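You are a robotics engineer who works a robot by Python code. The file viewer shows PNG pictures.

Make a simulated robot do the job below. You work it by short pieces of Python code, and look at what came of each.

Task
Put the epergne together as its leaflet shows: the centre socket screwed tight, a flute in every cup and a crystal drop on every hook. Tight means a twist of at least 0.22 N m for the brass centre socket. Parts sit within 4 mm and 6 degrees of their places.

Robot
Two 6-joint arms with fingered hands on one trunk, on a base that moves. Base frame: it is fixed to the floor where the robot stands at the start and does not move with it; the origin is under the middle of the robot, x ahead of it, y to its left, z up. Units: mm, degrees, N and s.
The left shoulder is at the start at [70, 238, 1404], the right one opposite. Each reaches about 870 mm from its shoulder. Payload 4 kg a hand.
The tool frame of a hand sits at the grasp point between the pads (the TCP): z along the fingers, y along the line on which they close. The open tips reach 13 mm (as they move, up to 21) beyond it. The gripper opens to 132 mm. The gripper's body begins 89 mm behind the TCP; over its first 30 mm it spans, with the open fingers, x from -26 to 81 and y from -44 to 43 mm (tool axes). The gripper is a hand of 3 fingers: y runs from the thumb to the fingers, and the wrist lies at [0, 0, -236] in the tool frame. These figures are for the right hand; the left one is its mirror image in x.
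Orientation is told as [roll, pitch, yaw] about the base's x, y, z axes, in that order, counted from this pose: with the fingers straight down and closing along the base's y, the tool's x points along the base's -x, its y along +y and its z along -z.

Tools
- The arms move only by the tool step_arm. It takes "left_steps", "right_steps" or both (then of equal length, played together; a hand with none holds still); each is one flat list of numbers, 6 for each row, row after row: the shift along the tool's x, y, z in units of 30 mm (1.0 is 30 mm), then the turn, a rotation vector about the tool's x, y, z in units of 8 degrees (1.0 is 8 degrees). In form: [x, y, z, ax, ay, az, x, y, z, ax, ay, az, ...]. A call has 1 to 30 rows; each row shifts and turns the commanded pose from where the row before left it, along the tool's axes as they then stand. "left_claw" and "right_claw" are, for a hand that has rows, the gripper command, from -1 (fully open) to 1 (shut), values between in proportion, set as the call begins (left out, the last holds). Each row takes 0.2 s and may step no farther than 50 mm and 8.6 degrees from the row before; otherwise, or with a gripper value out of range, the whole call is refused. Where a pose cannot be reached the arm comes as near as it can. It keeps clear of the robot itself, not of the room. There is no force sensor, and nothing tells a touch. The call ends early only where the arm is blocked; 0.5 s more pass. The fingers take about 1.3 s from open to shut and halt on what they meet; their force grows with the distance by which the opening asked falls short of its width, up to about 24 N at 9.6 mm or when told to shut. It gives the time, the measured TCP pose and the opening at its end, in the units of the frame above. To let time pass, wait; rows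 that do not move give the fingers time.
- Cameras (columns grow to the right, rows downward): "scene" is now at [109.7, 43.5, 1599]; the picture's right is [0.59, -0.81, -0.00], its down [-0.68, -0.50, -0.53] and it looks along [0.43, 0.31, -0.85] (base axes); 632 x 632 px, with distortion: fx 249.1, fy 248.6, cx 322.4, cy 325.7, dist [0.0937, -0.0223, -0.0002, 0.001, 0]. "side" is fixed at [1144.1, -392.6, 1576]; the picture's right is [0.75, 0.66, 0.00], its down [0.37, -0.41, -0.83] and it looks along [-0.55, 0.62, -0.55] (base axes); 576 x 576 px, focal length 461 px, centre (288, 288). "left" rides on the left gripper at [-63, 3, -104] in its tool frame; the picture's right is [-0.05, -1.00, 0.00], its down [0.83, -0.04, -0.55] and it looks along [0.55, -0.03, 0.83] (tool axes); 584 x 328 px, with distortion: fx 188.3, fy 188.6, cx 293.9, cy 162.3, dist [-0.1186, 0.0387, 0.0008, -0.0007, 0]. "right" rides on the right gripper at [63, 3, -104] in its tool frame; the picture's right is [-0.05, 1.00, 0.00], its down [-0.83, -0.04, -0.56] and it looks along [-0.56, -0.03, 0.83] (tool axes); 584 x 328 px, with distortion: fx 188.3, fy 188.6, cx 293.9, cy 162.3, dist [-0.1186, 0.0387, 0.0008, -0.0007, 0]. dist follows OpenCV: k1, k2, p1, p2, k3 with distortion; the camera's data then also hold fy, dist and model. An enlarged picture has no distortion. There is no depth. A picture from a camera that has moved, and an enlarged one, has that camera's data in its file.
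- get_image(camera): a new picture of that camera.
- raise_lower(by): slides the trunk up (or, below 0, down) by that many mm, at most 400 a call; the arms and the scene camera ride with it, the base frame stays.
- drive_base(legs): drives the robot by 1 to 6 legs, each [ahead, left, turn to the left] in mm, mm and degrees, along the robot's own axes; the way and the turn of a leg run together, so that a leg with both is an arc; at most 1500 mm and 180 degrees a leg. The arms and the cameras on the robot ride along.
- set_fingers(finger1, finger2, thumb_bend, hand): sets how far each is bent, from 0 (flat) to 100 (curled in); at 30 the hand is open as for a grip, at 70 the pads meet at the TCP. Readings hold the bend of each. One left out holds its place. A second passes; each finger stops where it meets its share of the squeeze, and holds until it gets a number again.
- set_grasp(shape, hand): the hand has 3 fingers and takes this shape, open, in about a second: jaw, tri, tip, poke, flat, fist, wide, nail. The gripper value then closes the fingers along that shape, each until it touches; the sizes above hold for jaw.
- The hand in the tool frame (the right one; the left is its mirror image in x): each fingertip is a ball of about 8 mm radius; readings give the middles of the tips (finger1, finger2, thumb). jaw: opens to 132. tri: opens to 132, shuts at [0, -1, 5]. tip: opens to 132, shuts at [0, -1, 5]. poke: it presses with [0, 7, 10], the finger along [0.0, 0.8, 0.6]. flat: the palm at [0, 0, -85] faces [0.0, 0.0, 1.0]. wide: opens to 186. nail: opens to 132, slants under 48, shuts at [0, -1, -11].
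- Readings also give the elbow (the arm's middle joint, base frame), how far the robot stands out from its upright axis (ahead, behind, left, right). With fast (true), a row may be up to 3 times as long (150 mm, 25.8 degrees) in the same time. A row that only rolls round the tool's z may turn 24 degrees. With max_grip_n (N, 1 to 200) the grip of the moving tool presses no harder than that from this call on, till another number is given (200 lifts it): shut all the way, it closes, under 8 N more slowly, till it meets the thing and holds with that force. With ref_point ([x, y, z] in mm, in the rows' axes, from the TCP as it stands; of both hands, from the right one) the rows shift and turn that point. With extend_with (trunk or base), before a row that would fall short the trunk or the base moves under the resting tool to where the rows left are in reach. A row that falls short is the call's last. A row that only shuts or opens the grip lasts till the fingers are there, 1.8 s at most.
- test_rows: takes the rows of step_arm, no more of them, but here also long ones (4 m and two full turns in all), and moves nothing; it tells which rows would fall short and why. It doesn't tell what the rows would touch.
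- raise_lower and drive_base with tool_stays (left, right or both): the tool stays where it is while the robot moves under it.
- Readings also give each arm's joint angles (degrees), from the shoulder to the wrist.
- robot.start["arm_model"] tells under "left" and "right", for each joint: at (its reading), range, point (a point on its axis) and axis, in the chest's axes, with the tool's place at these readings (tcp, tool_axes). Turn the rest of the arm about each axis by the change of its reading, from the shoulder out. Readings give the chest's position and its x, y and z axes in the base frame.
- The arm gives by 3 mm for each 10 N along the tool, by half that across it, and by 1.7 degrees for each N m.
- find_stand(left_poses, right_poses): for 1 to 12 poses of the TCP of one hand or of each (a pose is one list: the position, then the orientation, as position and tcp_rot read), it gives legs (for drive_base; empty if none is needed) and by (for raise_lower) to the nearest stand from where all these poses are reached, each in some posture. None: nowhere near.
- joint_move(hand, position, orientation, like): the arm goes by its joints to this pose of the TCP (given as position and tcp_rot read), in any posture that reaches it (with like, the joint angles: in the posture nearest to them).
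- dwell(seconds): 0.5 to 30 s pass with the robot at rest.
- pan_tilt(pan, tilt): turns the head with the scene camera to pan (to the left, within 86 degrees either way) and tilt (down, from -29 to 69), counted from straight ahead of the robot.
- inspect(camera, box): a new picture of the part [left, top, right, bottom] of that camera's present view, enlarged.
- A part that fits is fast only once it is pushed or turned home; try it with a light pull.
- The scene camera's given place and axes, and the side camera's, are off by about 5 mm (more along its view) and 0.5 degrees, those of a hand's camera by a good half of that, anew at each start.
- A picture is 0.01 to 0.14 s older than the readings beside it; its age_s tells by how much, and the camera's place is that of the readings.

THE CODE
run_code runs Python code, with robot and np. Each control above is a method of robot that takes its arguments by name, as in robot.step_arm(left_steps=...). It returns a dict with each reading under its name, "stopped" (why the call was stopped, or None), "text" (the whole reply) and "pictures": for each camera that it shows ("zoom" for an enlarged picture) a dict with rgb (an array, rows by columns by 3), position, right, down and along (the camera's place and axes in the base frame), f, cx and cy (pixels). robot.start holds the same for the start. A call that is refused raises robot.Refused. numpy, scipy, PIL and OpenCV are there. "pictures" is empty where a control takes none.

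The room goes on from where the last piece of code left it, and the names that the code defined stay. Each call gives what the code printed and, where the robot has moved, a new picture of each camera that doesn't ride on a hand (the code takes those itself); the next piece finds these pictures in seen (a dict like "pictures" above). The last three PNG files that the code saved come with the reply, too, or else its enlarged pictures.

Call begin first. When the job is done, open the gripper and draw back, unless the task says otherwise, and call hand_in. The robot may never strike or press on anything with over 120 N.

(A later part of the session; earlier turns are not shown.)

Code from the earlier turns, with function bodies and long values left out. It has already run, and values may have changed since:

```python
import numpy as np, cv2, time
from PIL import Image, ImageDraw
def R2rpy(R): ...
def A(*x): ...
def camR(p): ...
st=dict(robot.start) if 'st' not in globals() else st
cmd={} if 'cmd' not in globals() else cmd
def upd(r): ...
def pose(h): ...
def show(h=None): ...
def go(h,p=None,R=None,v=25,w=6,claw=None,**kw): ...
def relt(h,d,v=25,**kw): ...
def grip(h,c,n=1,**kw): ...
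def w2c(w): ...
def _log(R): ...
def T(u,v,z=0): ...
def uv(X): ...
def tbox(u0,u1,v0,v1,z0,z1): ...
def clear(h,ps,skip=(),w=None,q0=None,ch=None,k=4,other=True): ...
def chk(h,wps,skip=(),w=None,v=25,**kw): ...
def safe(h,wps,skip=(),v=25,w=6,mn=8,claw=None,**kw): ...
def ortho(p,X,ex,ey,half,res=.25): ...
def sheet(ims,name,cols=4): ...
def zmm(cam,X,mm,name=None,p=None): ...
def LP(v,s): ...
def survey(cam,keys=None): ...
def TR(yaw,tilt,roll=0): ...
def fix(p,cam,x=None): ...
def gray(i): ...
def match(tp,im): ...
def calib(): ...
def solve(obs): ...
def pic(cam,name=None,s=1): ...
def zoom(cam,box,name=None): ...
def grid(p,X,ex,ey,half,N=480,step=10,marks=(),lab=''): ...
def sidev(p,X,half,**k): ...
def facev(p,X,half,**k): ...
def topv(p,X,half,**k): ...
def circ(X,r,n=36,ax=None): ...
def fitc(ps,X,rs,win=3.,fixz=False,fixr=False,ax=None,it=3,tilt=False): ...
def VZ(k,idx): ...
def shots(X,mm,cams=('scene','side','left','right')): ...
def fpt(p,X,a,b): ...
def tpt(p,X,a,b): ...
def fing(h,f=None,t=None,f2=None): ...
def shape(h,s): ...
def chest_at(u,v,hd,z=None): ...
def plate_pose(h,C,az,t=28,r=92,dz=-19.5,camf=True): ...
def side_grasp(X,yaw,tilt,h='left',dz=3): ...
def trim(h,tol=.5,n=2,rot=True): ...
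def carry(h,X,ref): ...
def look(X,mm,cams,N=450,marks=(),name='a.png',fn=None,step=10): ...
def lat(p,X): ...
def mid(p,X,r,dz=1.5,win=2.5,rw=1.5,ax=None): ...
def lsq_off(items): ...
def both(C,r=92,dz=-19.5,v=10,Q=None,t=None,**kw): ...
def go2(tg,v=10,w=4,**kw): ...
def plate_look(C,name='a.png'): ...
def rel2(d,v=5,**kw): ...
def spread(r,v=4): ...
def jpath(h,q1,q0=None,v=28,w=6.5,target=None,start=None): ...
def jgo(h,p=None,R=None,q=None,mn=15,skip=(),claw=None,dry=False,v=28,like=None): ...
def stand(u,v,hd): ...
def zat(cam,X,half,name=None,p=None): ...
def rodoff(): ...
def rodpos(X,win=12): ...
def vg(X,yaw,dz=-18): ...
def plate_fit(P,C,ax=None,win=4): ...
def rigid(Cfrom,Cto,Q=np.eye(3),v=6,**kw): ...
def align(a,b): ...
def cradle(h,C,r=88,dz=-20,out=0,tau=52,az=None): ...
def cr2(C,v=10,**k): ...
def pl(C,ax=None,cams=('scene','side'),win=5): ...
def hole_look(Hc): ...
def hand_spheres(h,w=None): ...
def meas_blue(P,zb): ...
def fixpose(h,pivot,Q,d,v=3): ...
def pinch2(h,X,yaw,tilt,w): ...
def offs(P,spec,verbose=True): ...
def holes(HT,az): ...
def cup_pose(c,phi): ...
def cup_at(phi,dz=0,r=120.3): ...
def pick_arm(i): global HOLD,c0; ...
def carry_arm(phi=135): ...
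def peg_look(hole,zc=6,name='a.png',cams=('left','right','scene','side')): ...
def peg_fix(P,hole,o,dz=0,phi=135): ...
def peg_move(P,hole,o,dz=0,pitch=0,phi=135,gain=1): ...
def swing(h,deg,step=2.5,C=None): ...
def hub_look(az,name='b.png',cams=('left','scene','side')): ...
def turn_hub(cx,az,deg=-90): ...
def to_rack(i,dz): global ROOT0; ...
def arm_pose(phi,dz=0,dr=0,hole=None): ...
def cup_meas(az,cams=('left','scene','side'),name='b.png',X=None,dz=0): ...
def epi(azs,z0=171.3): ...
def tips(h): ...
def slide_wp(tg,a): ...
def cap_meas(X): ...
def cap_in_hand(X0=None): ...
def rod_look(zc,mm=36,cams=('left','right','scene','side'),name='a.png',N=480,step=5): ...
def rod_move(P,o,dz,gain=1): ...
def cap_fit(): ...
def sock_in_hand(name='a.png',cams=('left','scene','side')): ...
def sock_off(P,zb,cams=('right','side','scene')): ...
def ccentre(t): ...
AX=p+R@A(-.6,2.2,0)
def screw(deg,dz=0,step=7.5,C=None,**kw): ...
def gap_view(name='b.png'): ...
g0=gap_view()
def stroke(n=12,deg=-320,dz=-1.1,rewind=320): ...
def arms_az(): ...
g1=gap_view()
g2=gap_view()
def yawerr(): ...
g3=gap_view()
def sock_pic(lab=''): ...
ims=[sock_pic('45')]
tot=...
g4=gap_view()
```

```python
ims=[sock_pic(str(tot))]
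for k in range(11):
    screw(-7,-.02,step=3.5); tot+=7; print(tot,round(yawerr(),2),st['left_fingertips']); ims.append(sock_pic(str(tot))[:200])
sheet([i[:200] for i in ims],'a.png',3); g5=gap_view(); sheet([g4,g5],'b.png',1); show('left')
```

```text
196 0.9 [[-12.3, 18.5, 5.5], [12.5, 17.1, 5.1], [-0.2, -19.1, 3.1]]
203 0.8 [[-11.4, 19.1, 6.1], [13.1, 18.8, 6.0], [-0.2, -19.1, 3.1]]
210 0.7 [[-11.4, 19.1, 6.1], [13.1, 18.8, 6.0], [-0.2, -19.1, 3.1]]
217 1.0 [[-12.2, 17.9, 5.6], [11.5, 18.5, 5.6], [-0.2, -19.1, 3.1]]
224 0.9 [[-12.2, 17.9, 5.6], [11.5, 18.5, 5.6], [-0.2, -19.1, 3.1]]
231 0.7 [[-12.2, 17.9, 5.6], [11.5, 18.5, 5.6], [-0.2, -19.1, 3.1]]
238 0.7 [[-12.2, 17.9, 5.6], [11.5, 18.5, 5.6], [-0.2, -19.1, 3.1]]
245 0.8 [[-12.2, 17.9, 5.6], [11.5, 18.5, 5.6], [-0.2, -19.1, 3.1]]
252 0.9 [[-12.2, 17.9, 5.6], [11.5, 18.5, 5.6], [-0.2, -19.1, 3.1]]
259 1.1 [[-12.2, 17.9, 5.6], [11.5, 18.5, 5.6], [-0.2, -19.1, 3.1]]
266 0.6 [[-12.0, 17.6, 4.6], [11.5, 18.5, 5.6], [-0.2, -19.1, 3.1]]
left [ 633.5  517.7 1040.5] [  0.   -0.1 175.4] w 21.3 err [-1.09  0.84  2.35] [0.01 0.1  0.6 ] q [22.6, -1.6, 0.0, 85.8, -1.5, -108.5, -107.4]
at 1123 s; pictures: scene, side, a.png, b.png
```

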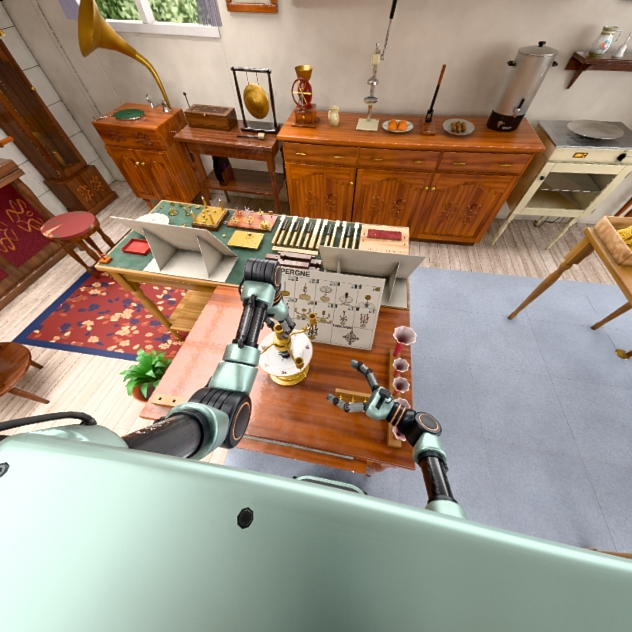

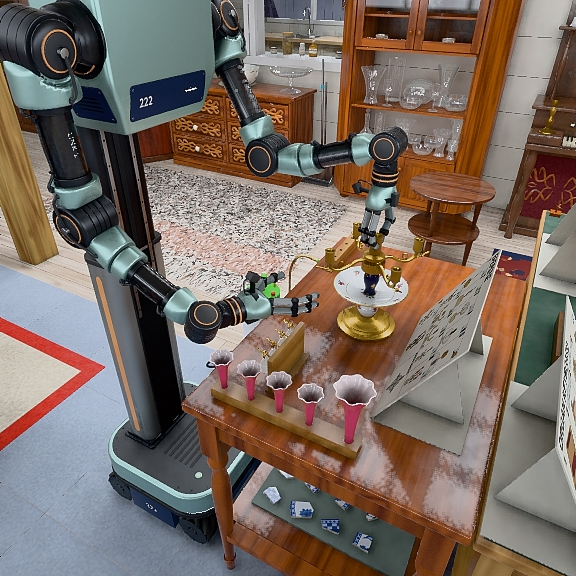

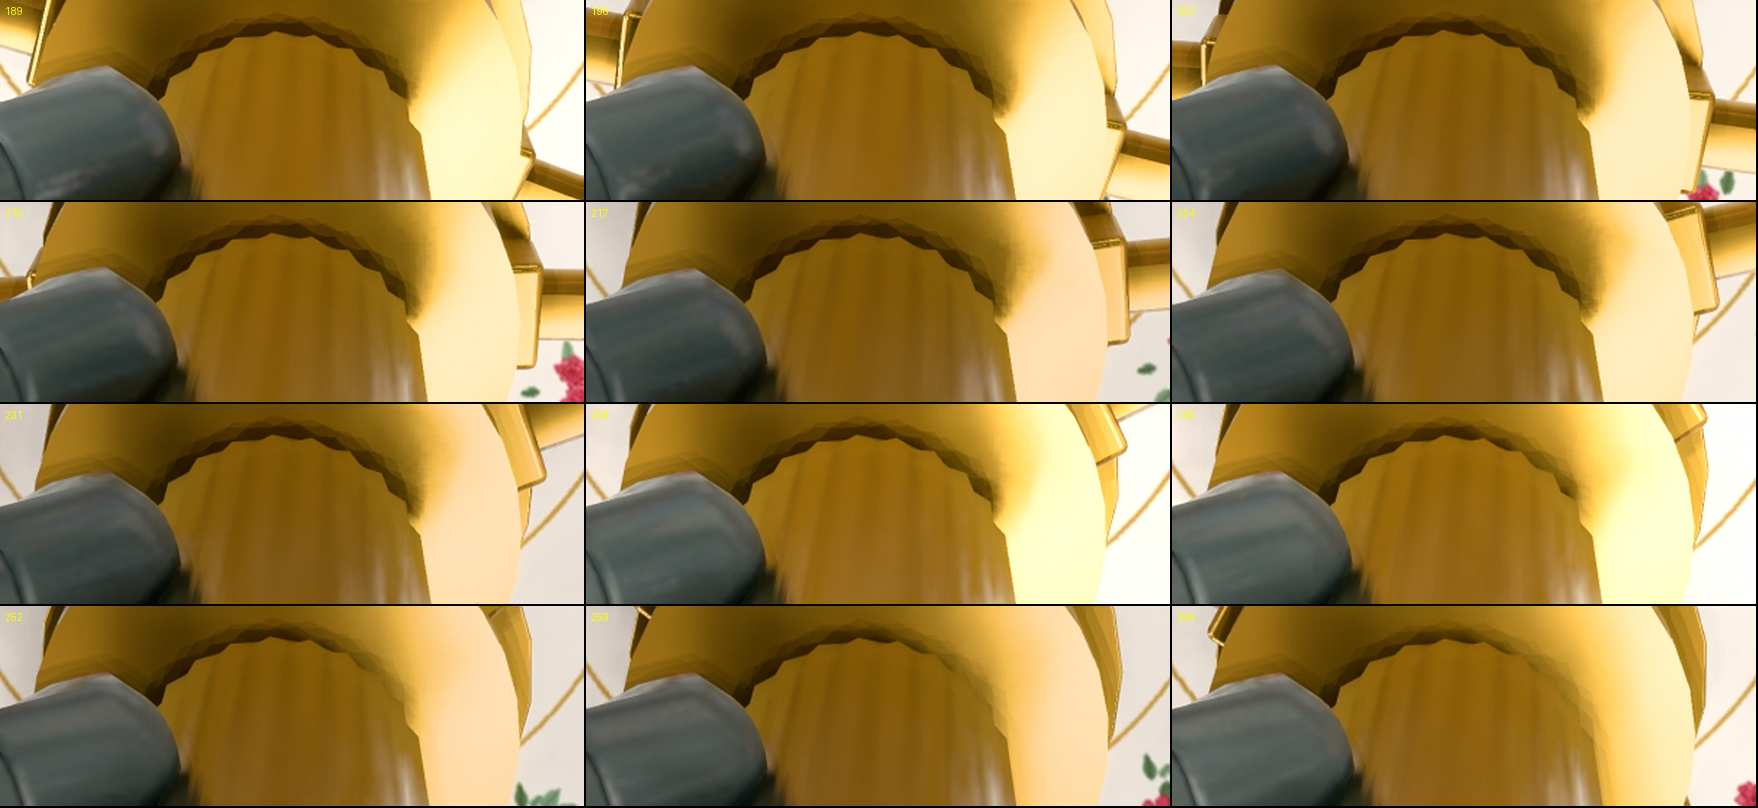

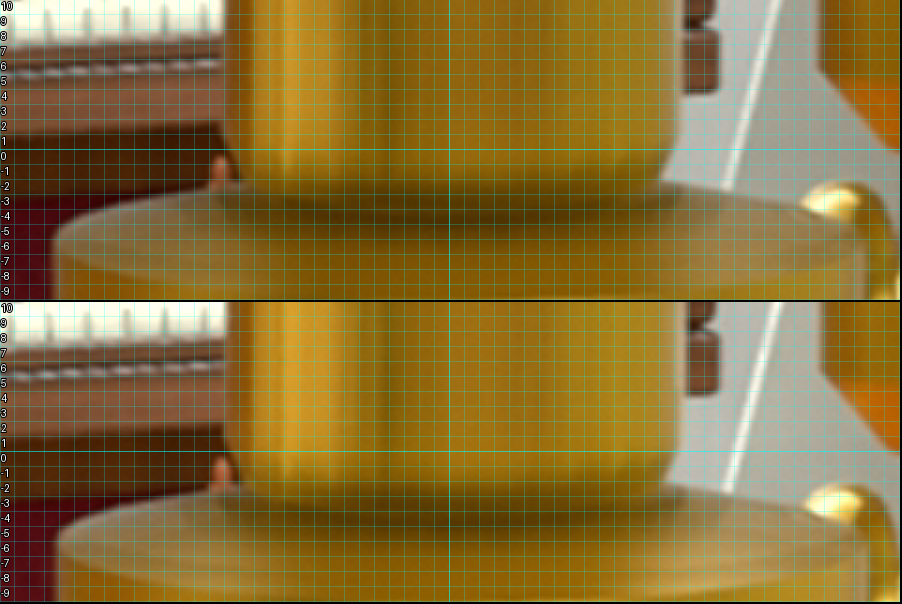

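```python
grip('left',w2c(46),n=2)
def sock_px():
    """socket top centre in the hand frame, from the raw hand picture (no pose noise)"""
    z=robot.get_image(camera='left')['pictures']['left']; z=robot.inspect(camera='left',box=[294-100,175-56,294+100,175+56])['pictures']['zoom']
    # camera relative to the tool, from the nominal mount
    raw=robot.get_image(camera='left'); upd(raw); p,R=pose('left'); zz=fix(z,'left')
    f=fitc([zz],p+R@A(0,2,-14.5),[17.1,11.45],3,it=4,fixz=True); return R.T@(f[0]-p),f
M=[]
for k in range(4):
    e,f=sock_px(); p,R=cmd['left']; M.append((p,R,e)); print(np.round(R2rpy(R)[2]),e,f[1:],uv(p+R@e),uv(f[0]))
    if k<3: screw(88,0,step=8.3)
```

```text
175.0 [ -1.73   1.54 -14.49] (array([16.81, 12.02]), np.float64(0.38)) [ 258.22  483.29 1052.64] [ 256.9   486.63 1055.09]
-97.0 [ -1.21   2.39 -14.5 ] (array([15.2 , 12.97]), np.float64(0.35)) [ 259.07  481.67 1052.65] [ 258.95  486.44 1057.  ]
-9.0 [ -2.04   0.05 -14.49] (array([17.01, 11.42]), np.float64(0.78)) [ 259.62  479.78 1052.64] [ 260.04  484.2  1055.5 ]
79.0 [ -0.1    0.85 -14.5 ] (array([16.98, 11.44]), np.float64(0.93)) [ 260.13  481.31 1052.65] [ 258.92  483.51 1057.  ]
at 1133 s; pictures: scene, side, 2271_zoom.png, 2275_zoom.png, 2279_zoom.png
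```

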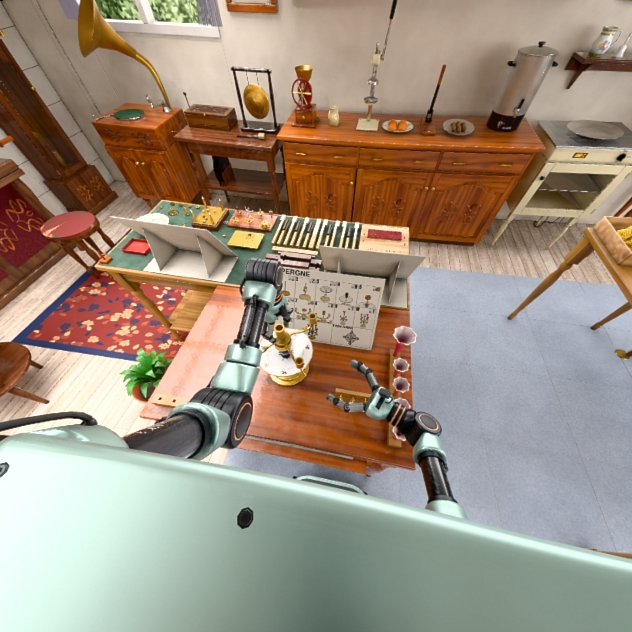

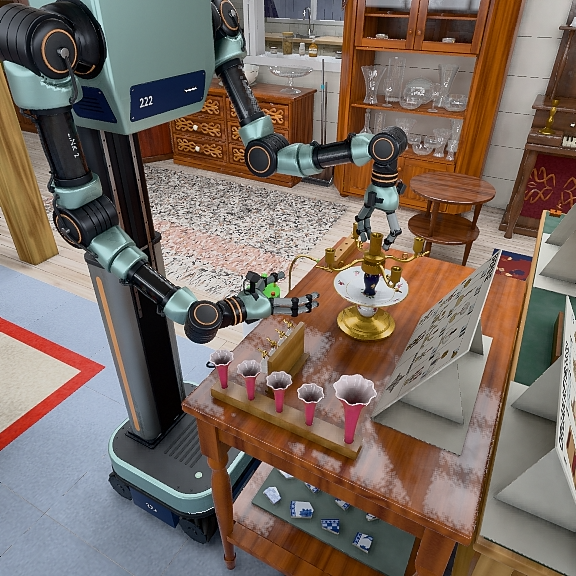

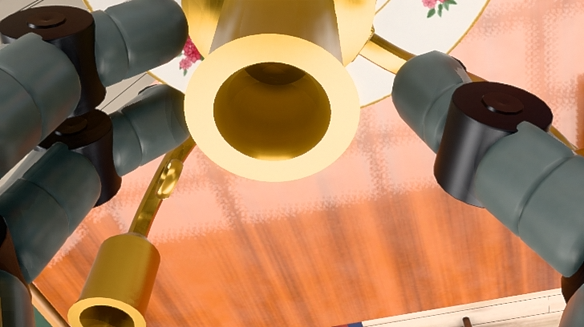

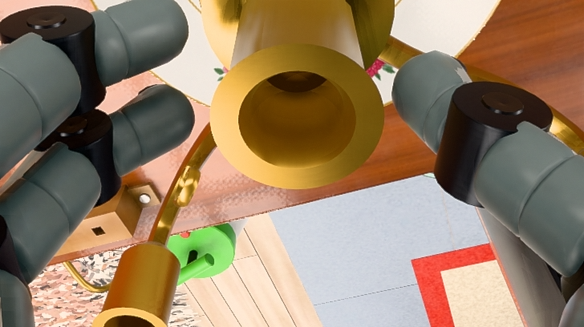

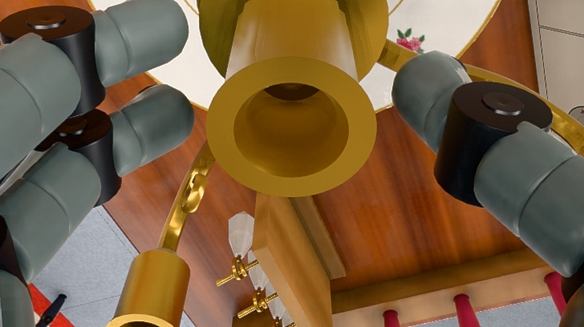

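```python
def sock_px():
    z=robot.inspect(camera='left',box=[294-100,165-56,294+100,165+56]); upd(z); p,R=pose('left'); zz=fix(z['pictures']['zoom'],'left'); best=None
    pc=A(zz['position'])
    for dx in (-3,0,3):
        for dy in (-1,2,5):
            f=fitc([zz],p+R@A(dx,dy,-14.5),[17.1,11.45],2.5,it=4,fixz=True)
            if best is None or f[2]>best[2]: best=f
    # camera-relative, so that pose noise drops out
    return camR(zz).T@(best[0]-pc),R.T@(best[0]-p),R.T@(pc-p),best
M=[]
for k in range(4):
    ec,e,cp,f=sock_px(); p,R=cmd['left']; e2=e-cp+A(-63,3,-104); M.append((p,R,e2)); print(np.round(R2rpy(R)[2]),e,cp,e2,f[1:])
    if k<3: screw(-88,0,step=8.3)
Am=[];b=[]
for p,R,e in M:
    for i in (0,1): Am.append(np.r_[R[:2,i],np.eye(2)[i]]); b.append(e[i]+R[:2,i]@p[:2])
x,res,*_=np.linalg.lstsq(np.array(Am),np.array(b),rcond=None); print(x,res,uv(A(x[0],x[1],0)),uv(AX),np.array(Am)@x-b)
```

```text
79.0 [ -0.09   0.86 -14.5 ] [ -59.84    3.04 -100.61] [ -3.25   0.82 -17.88] (array([17.  , 11.46]), np.float64(0.9))
-9.0 [ -2.31   2.58 -14.5 ] [-58.78   3.86 -99.9 ] [ -6.53   1.72 -18.6 ] (array([17.1 , 11.49]), np.float64(0.9))
-97.0 [ -1.02   4.47 -14.51] [ -57.69    3.03 -100.89] [ -6.33   4.44 -17.62] (array([17.18, 11.5 ]), np.float64(0.95))
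175.0 [  2.26   4.69 -14.5 ] [ -58.31    3.18 -100.11] [ -2.43   4.51 -18.39] (array([17.04, 11.5 ]), np.float64(0.92))
[635.51 513.    -3.98   0.66] [0.36] [260.37 480.25   0.  ] [ 259.09  482.31 1043.  ] [ 0.04  0.03 -0.01 -0.29  0.26  0.34 -0.29 -0.08]
at 1142 s; pictures: scene, side, 2284_zoom.png, 2286_zoom.png, 2288_zoom.png
```

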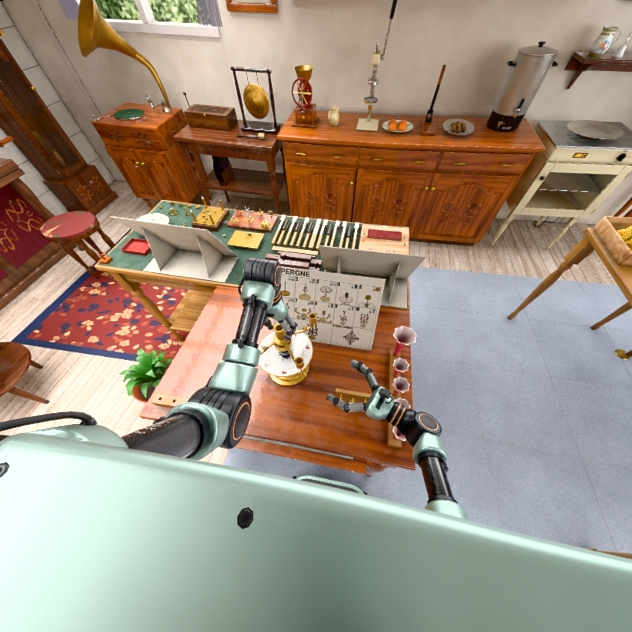

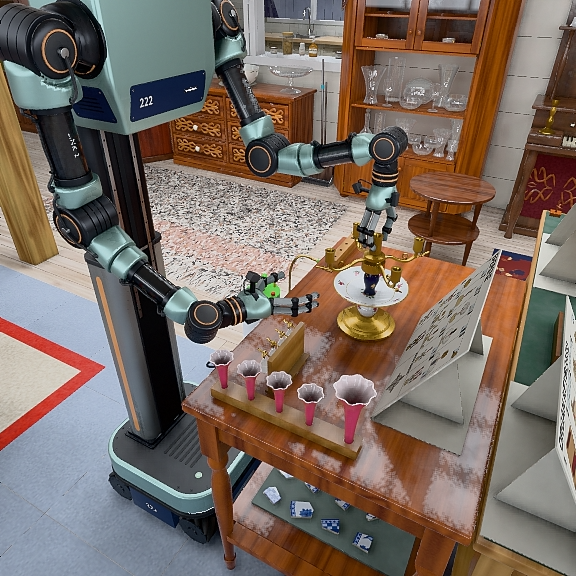

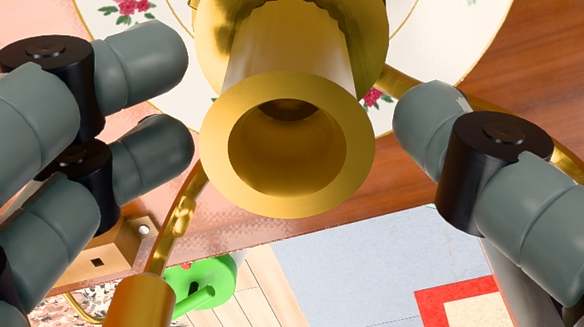

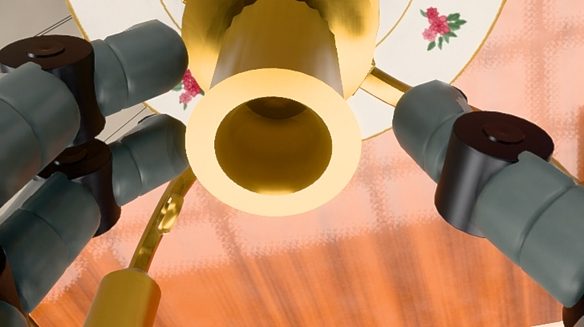

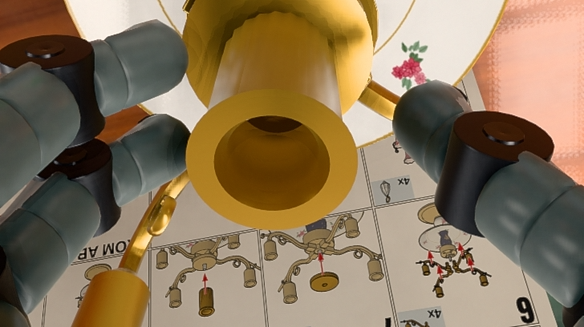

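```python
AX=A(x[0],x[1],0); p,R=cmd['left']; q=AX-R@A(0,2.0,0); q[2]=p[2]-1.0
go('left',q,v=2); screw(264,0,step=8.3)
ec,e,cp,f=sock_px(); print(e-cp+A(-63,3,-104)-A(x[2],x[3],0),yawerr())
grip('left',1,n=1,max_grip_n=12); grip('left',1,n=2); print(st['left_fingertips'],ccentre(st['left_fingertips']),yawerr())
tot=0; ims=[sock_pic(str(tot))]
for k in range(11):
    screw(-12,-.03,step=4); tot+=12; print(tot,round(yawerr(),2),st['left_fingertips']); ims.append(sock_pic(str(tot)))
sheet([i[:200] for i in ims],'a.png',3); g6=gap_view(); sheet([g5,g6],'b.png',1); show('left')
```

```text
[  1.57   1.81 -17.61] 0.7998244516773941
[[-11.8, 18.3, 5.0], [11.5, 18.9, 4.9], [0.1, -20.3, 2.4]] (array([0.31, 0.9 , 0.  ]), np.float64(21.198787727101156)) 0.49982483245394616
12 0.8 [[-11.9, 17.8, 4.4], [11.5, 18.9, 4.9], [-0.3, -18.6, 3.2]]
24 0.8 [[-11.9, 17.8, 4.4], [11.5, 18.9, 4.9], [-0.3, -18.6, 3.2]]
36 1.0 [[-11.9, 17.8, 4.4], [11.5, 18.9, 4.9], [-0.3, -18.6, 3.2]]
48 1.0 [[-11.9, 17.8, 4.4], [11.5, 18.9, 4.9], [-0.3, -18.6, 3.2]]
60 1.0 [[-11.9, 17.8, 4.4], [11.5, 18.9, 4.9], [-0.3, -18.6, 3.2]]
72 1.1 [[-11.9, 17.8, 4.4], [11.5, 18.9, 4.9], [-0.3, -18.6, 3.2]]
84 1.0 [[-11.9, 17.8, 4.4], [11.5, 18.9, 4.9], [-0.2, -19.4, 4.8]]
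96 0.9 [[-11.9, 17.8, 4.4], [11.5, 18.9, 4.9], [-0.2, -19.4, 4.8]]
108 0.8 [[-11.9, 17.8, 4.4], [11.5, 18.9, 4.9], [-0.2, -19.4, 4.8]]
120 0.9 [[-11.9, 17.8, 4.4], [11.5, 18.9, 4.9], [-0.2, -19.4, 4.8]]
132 0.8 [[-11.9, 17.8, 4.4], [11.5, 18.9, 4.9], [0.3, -18.8, 3.2]]
left [ 633.1  514.9 1039.4] [  0.2   0.1 -52.4] w 22.7 err [-0.8   3.1   2.58] [ 0.2 -0.1  0.8] q [22.1, -2.4, 0.0, 86.5, -2.5, -108.3, 24.8]
at 1164 s; pictures: scene, side, a.png, b.png
```

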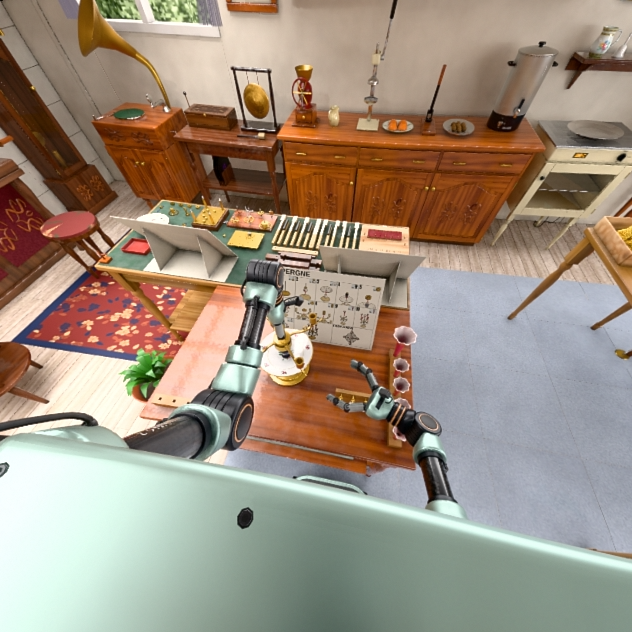

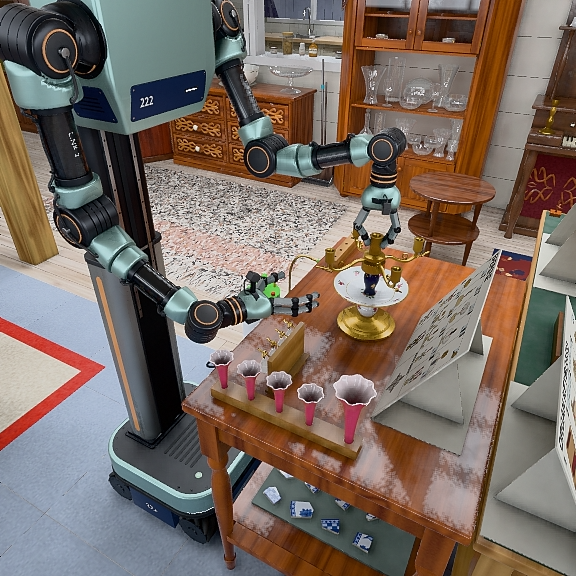

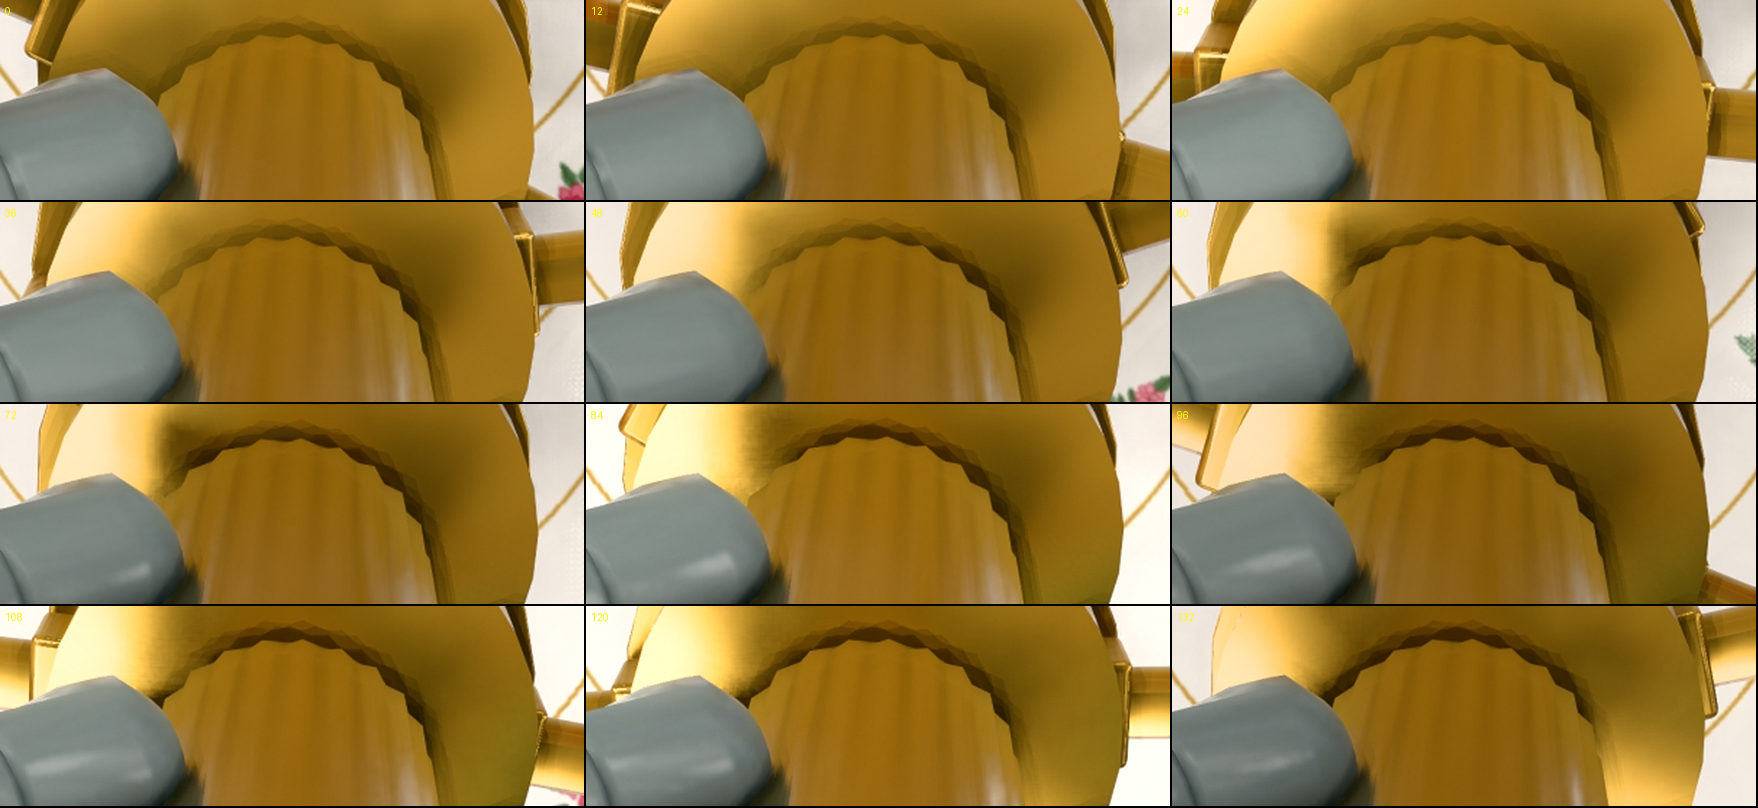

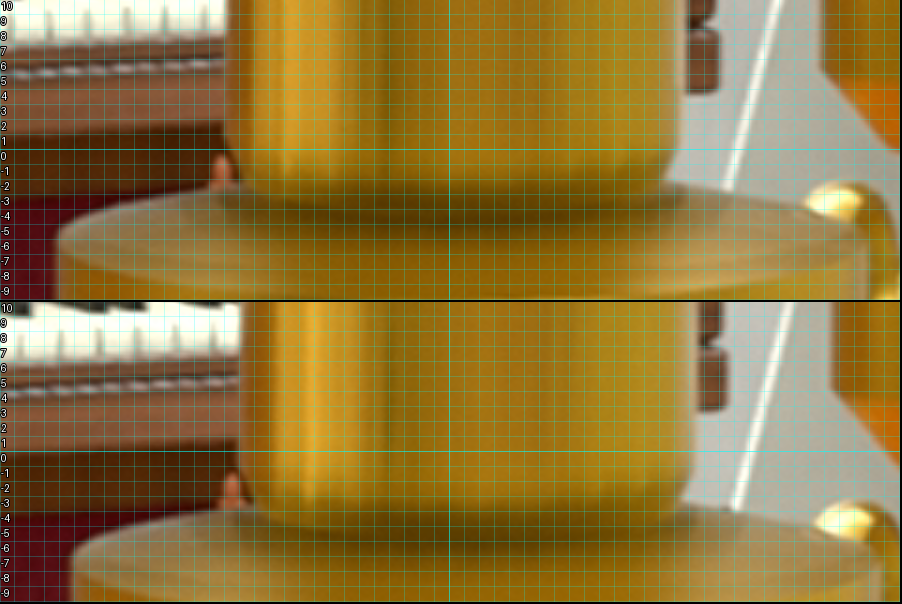

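```python
ims=[sock_pic(str(tot))]
for k in range(14):
    screw(-13,-.03,step=4.4); tot+=13; print(tot,round(yawerr(),2),st['left_fingertips']); ims.append(sock_pic(str(tot)))
sheet([i[:200] for i in ims],'a.png',3); g7=gap_view(); sheet([g6,g7],'b.png',1); show('left')
```

```text
145 1.0 [[-11.9, 17.8, 4.4], [11.5, 18.9, 4.9], [0.3, -18.8, 3.2]]
158 1.1 [[-11.9, 17.8, 4.4], [11.5, 18.9, 4.9], [-0.7, -19.3, 4.5]]
171 0.9 [[-11.9, 17.8, 4.4], [12.2, 17.5, 4.8], [-0.2, -19.4, 5.0]]
184 1.1 [[-11.9, 17.8, 4.4], [12.2, 17.5, 4.8], [0.3, -19.5, 3.3]]
197 1.1 [[-11.9, 17.8, 4.4], [11.9, 18.5, 4.8], [0.3, -19.5, 3.3]]
210 1.0 [[-11.9, 17.8, 4.4], [11.9, 18.5, 4.8], [0.3, -19.5, 3.3]]
223 0.7 [[-11.9, 17.8, 4.4], [11.9, 18.5, 4.8], [0.3, -19.5, 3.3]]
236 0.8 [[-12.1, 19.3, 5.4], [11.9, 18.5, 4.8], [0.3, -19.5, 3.3]]
249 1.0 [[-12.1, 19.3, 5.4], [11.9, 18.5, 4.8], [0.3, -19.5, 3.3]]
262 0.9 [[-12.1, 19.3, 5.4], [11.9, 18.5, 4.8], [0.3, -19.5, 3.3]]
275 1.1 [[-12.1, 19.3, 5.4], [11.9, 18.5, 4.8], [0.3, -19.5, 3.3]]
288 1.1 [[-12.1, 19.3, 5.4], [11.9, 18.5, 4.8], [0.3, -19.5, 3.3]]
301 1.4 [[-12.1, 19.3, 5.4], [11.9, 18.5, 4.8], [0.3, -19.5, 3.3]]
314 1.3 [[-11.4, 20.0, 4.8], [12.4, 17.9, 4.8], [0.3, -19.5, 3.3]]
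left [ 637.9  514.2 1039.7] [  0.1  -0.1 126.1] w 23.7 err [0.75 0.06 3.3 ] [0.02 0.14 1.3 ] q [23.1, -1.9, 0.0, 85.0, -1.7, -108.0, -156.8]
at 1179 s; pictures: scene, side, a.png, b.png
```

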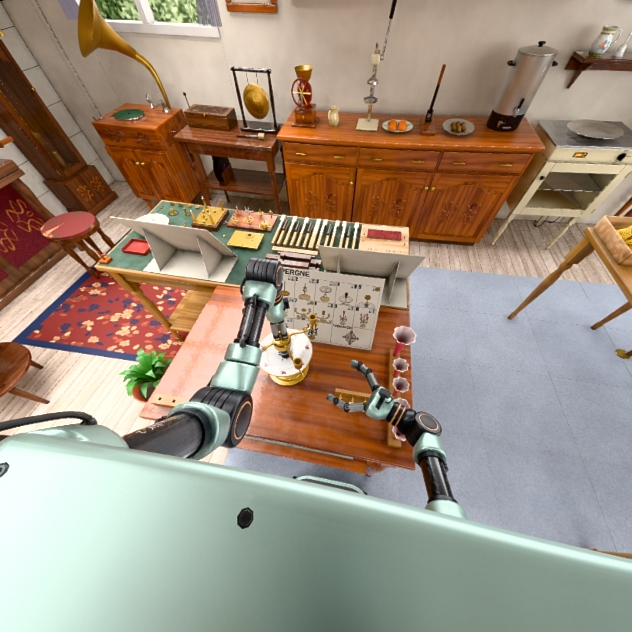

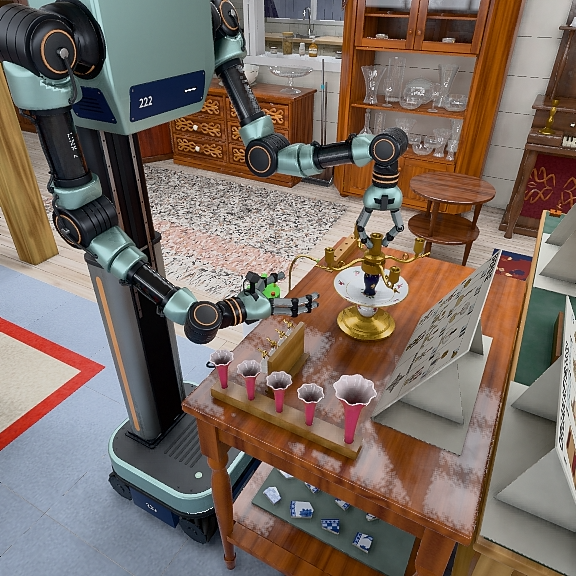

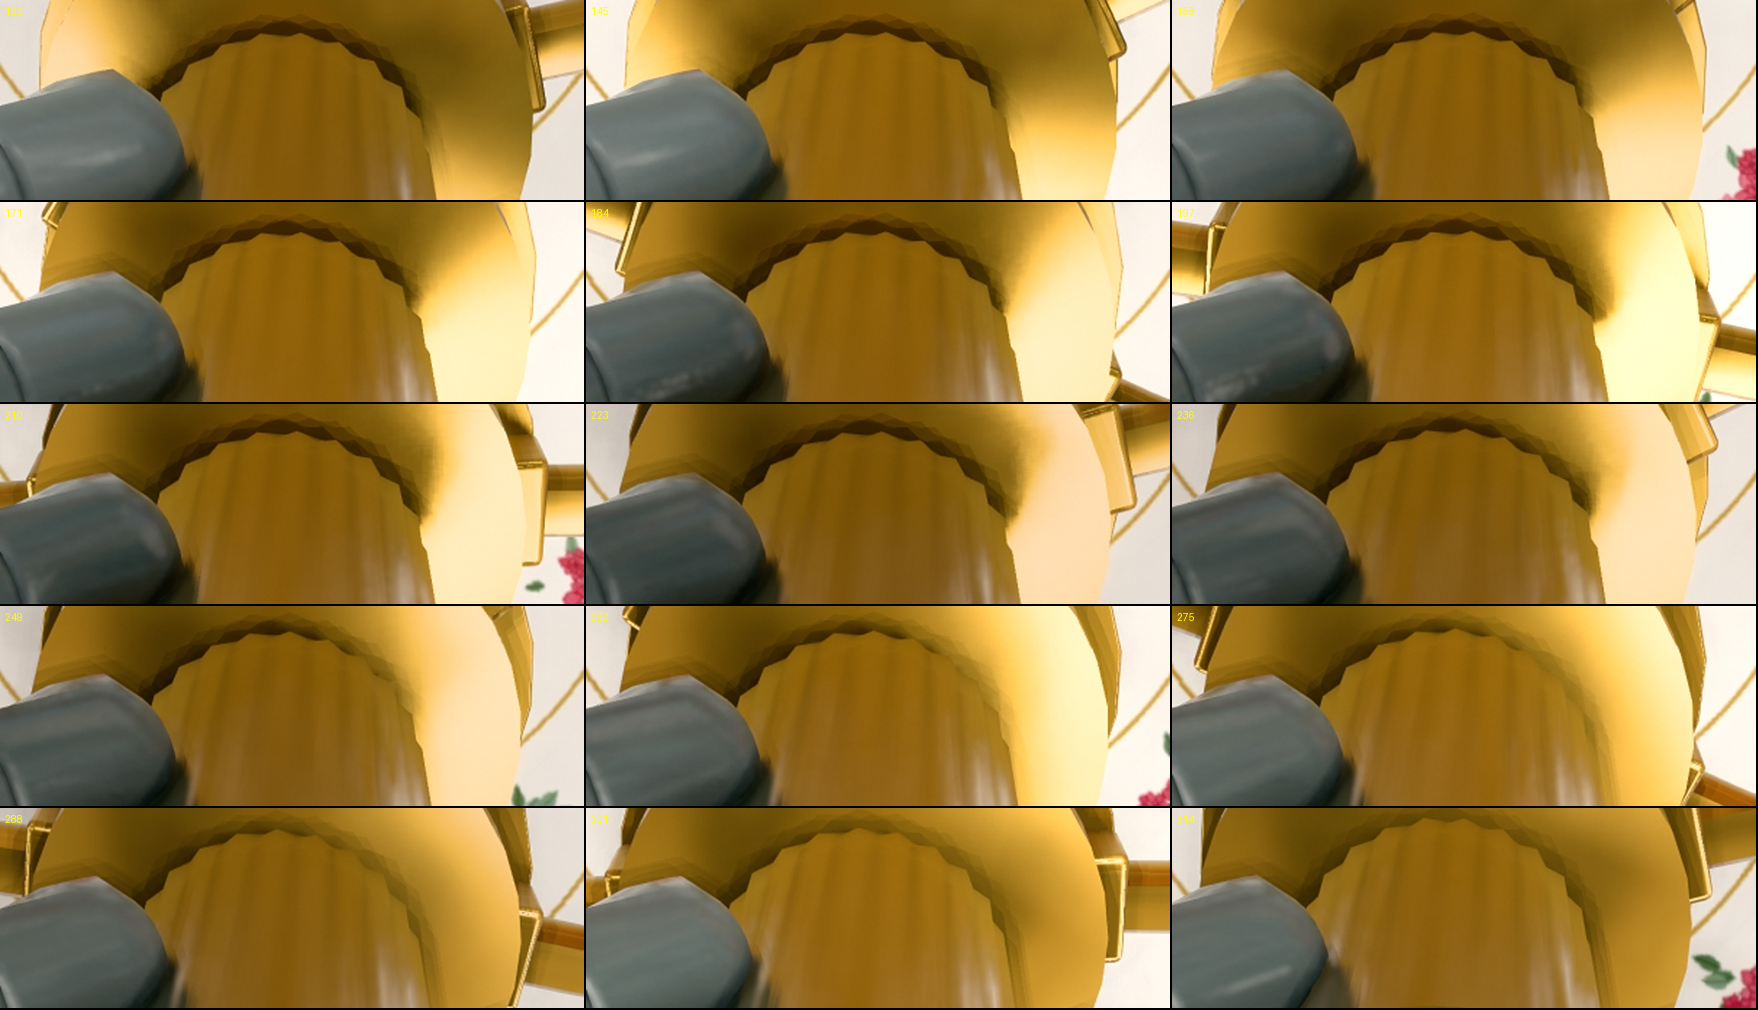

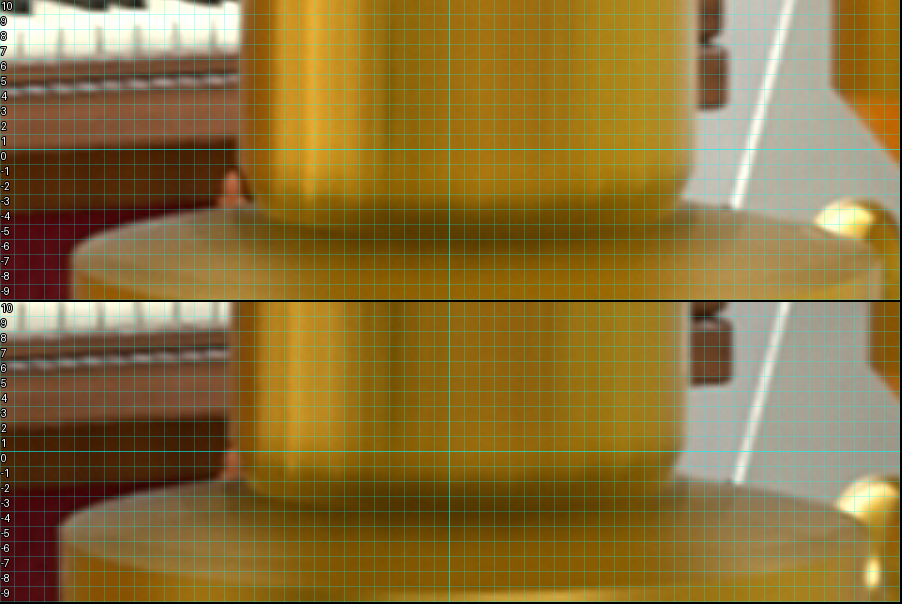

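```python
grip('left',w2c(46),n=2,max_grip_n=200); print('released',yawerr()); screw(250,0,step=8.3); print('free ccw',yawerr())
b=[]
for k in range(4): screw(-6,0,step=3); b.append(round(yawerr(),2))
print('free cw',b)
for a in (132,312): cup_meas(a,cams=('scene','side'),name=None,dz=3)
ec,e,cp,f=sock_px(); print(e-cp+A(-63,3,-104)-A(x[2],x[3],0)); show('left')
X=T(260.3,482.4,800); P=look(X,110,['scene','side','right'],N=600,marks=[circ(T(260.3,482.4,783),79)])
```

```text
released 1.0000000000000564
free ccw 0.6000869618442248
free cw [np.float64(0.7), np.float64(0.7), np.float64(0.8), np.float64(0.7)]
cup r 119.9 az 130.2 z 1028.8 (array([12.6 ,  9.08]), np.float64(0.39))
cup r 122.4 az 311.0 z 1031.9 (array([13.38,  9.45]), np.float64(0.62))
[  0.13   0.84 -18.64]
left [ 635.1  513.1 1040.9] [ 0.3 -0.3 -8.5] w 46.3 err [-0.09  2.08  4.5 ] [ 0.25 -0.34  0.7 ] q [22.4, -2.4, 0.0, 86.2, -2.4, -108.1, 68.7]
at 1192 s; pictures: scene, side, a.png
```

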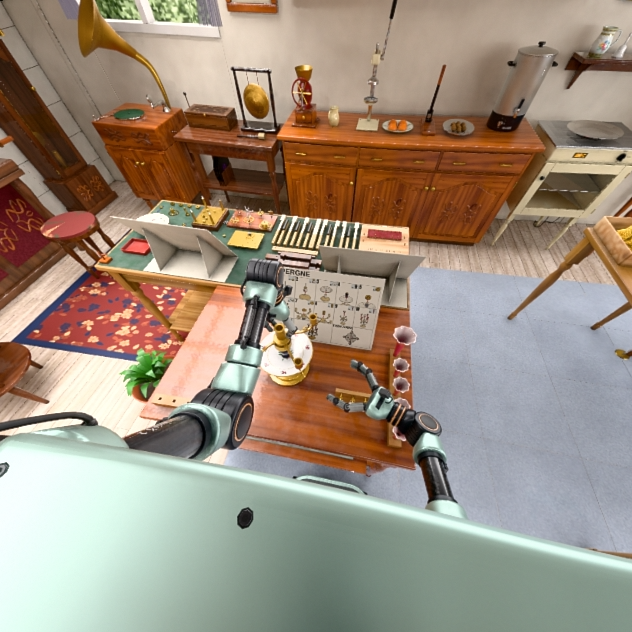

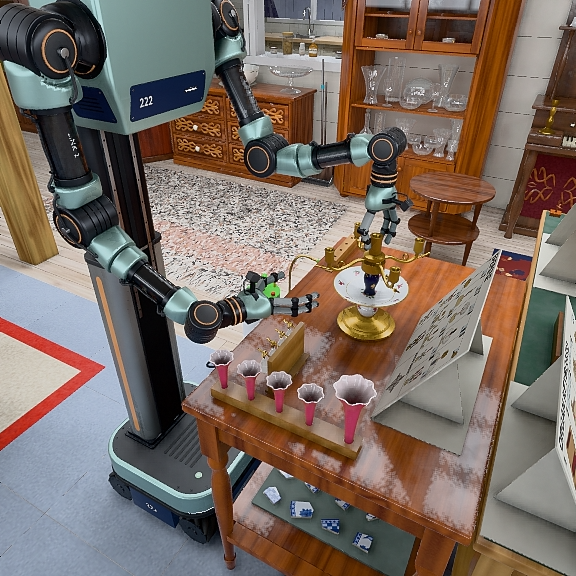

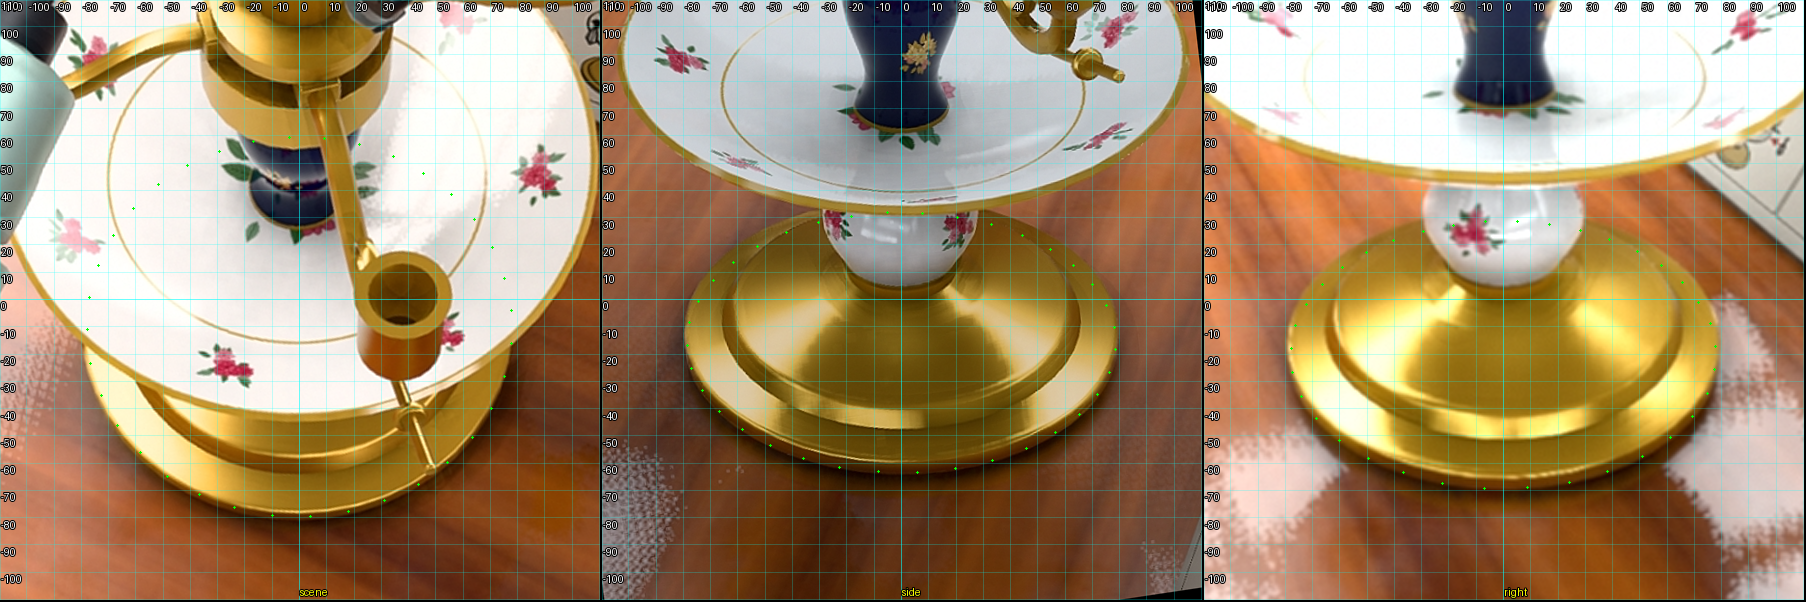

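```python
relt('left',[0,-.5,0],v=2); AX=cmd['left'][0]+cmd['left'][1]@A(0,1.5,0)
grip('left',1,n=1,max_grip_n=200); grip('left',1,n=3); print(st['left_fingertips'],yawerr())
def sock_pic2(lab=''):
    z=zoom('left',[294-56,135-32,294+56,135+31]); im=Image.fromarray(z['rgb']); ImageDraw.Draw(im).text((5,5),lab,fill=(255,255,0)); return np.array(im)
tot=0; ims=[sock_pic2(str(tot))]
for k in range(8):
    screw(-6,0,step=2); tot+=6; print(tot,round(yawerr(),2),st['left_fingertips'],st['left_joint angles'][6]); ims.append(sock_pic2(str(tot)))
sheet(ims,'a.png',3); show('left'); cup_meas(311,cams=('scene','side'),name=None,dz=3)
```

```text
[[-12.0, 17.5, 4.7], [12.0, 18.8, 4.7], [0.7, -19.3, 3.5]] 0.9005206287377187
6 1.1 [[-12.0, 17.5, 4.7], [12.0, 18.8, 4.7], [0.7, -19.3, 3.5]] 63.0
12 1.3 [[-12.0, 17.5, 4.7], [12.0, 18.8, 4.7], [0.7, -19.3, 3.5]] 57.1
18 1.3 [[-12.0, 17.5, 4.7], [12.4, 17.2, 5.9], [0.7, -19.3, 3.5]] 51.1
24 1.1 [[-11.3, 19.2, 5.2], [12.4, 17.2, 5.9], [0.7, -19.3, 3.5]] 45.0
30 1.4 [[-11.3, 19.2, 5.2], [11.4, 17.4, 3.3], [0.7, -19.3, 3.5]] 39.2
36 1.3 [[-11.3, 19.2, 5.2], [11.8, 15.9, 3.5], [0.7, -19.3, 3.5]] 33.1
42 1.3 [[-11.3, 19.2, 5.2], [12.3, 15.1, 3.7], [0.7, -19.3, 3.5]] 27.2
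48 1.2 [[-11.3, 19.2, 5.2], [12.3, 15.1, 3.7], [0.7, -19.3, 3.5]] 21.0
left [ 631.   515.8 1039.4] [  0.1   0.2 -56. ] w 22.5 err [-3.09  4.6   3.  ] [0.22 0.03 1.2 ] q [22.1, -2.2, 0.0, 86.5, -2.5, -108.4, 21.0]
cup r 122.7 az 307.3 z 1031.6 (array([13.46,  9.45]), np.float64(0.62))
at 1204 s; pictures: scene, side, a.png
```

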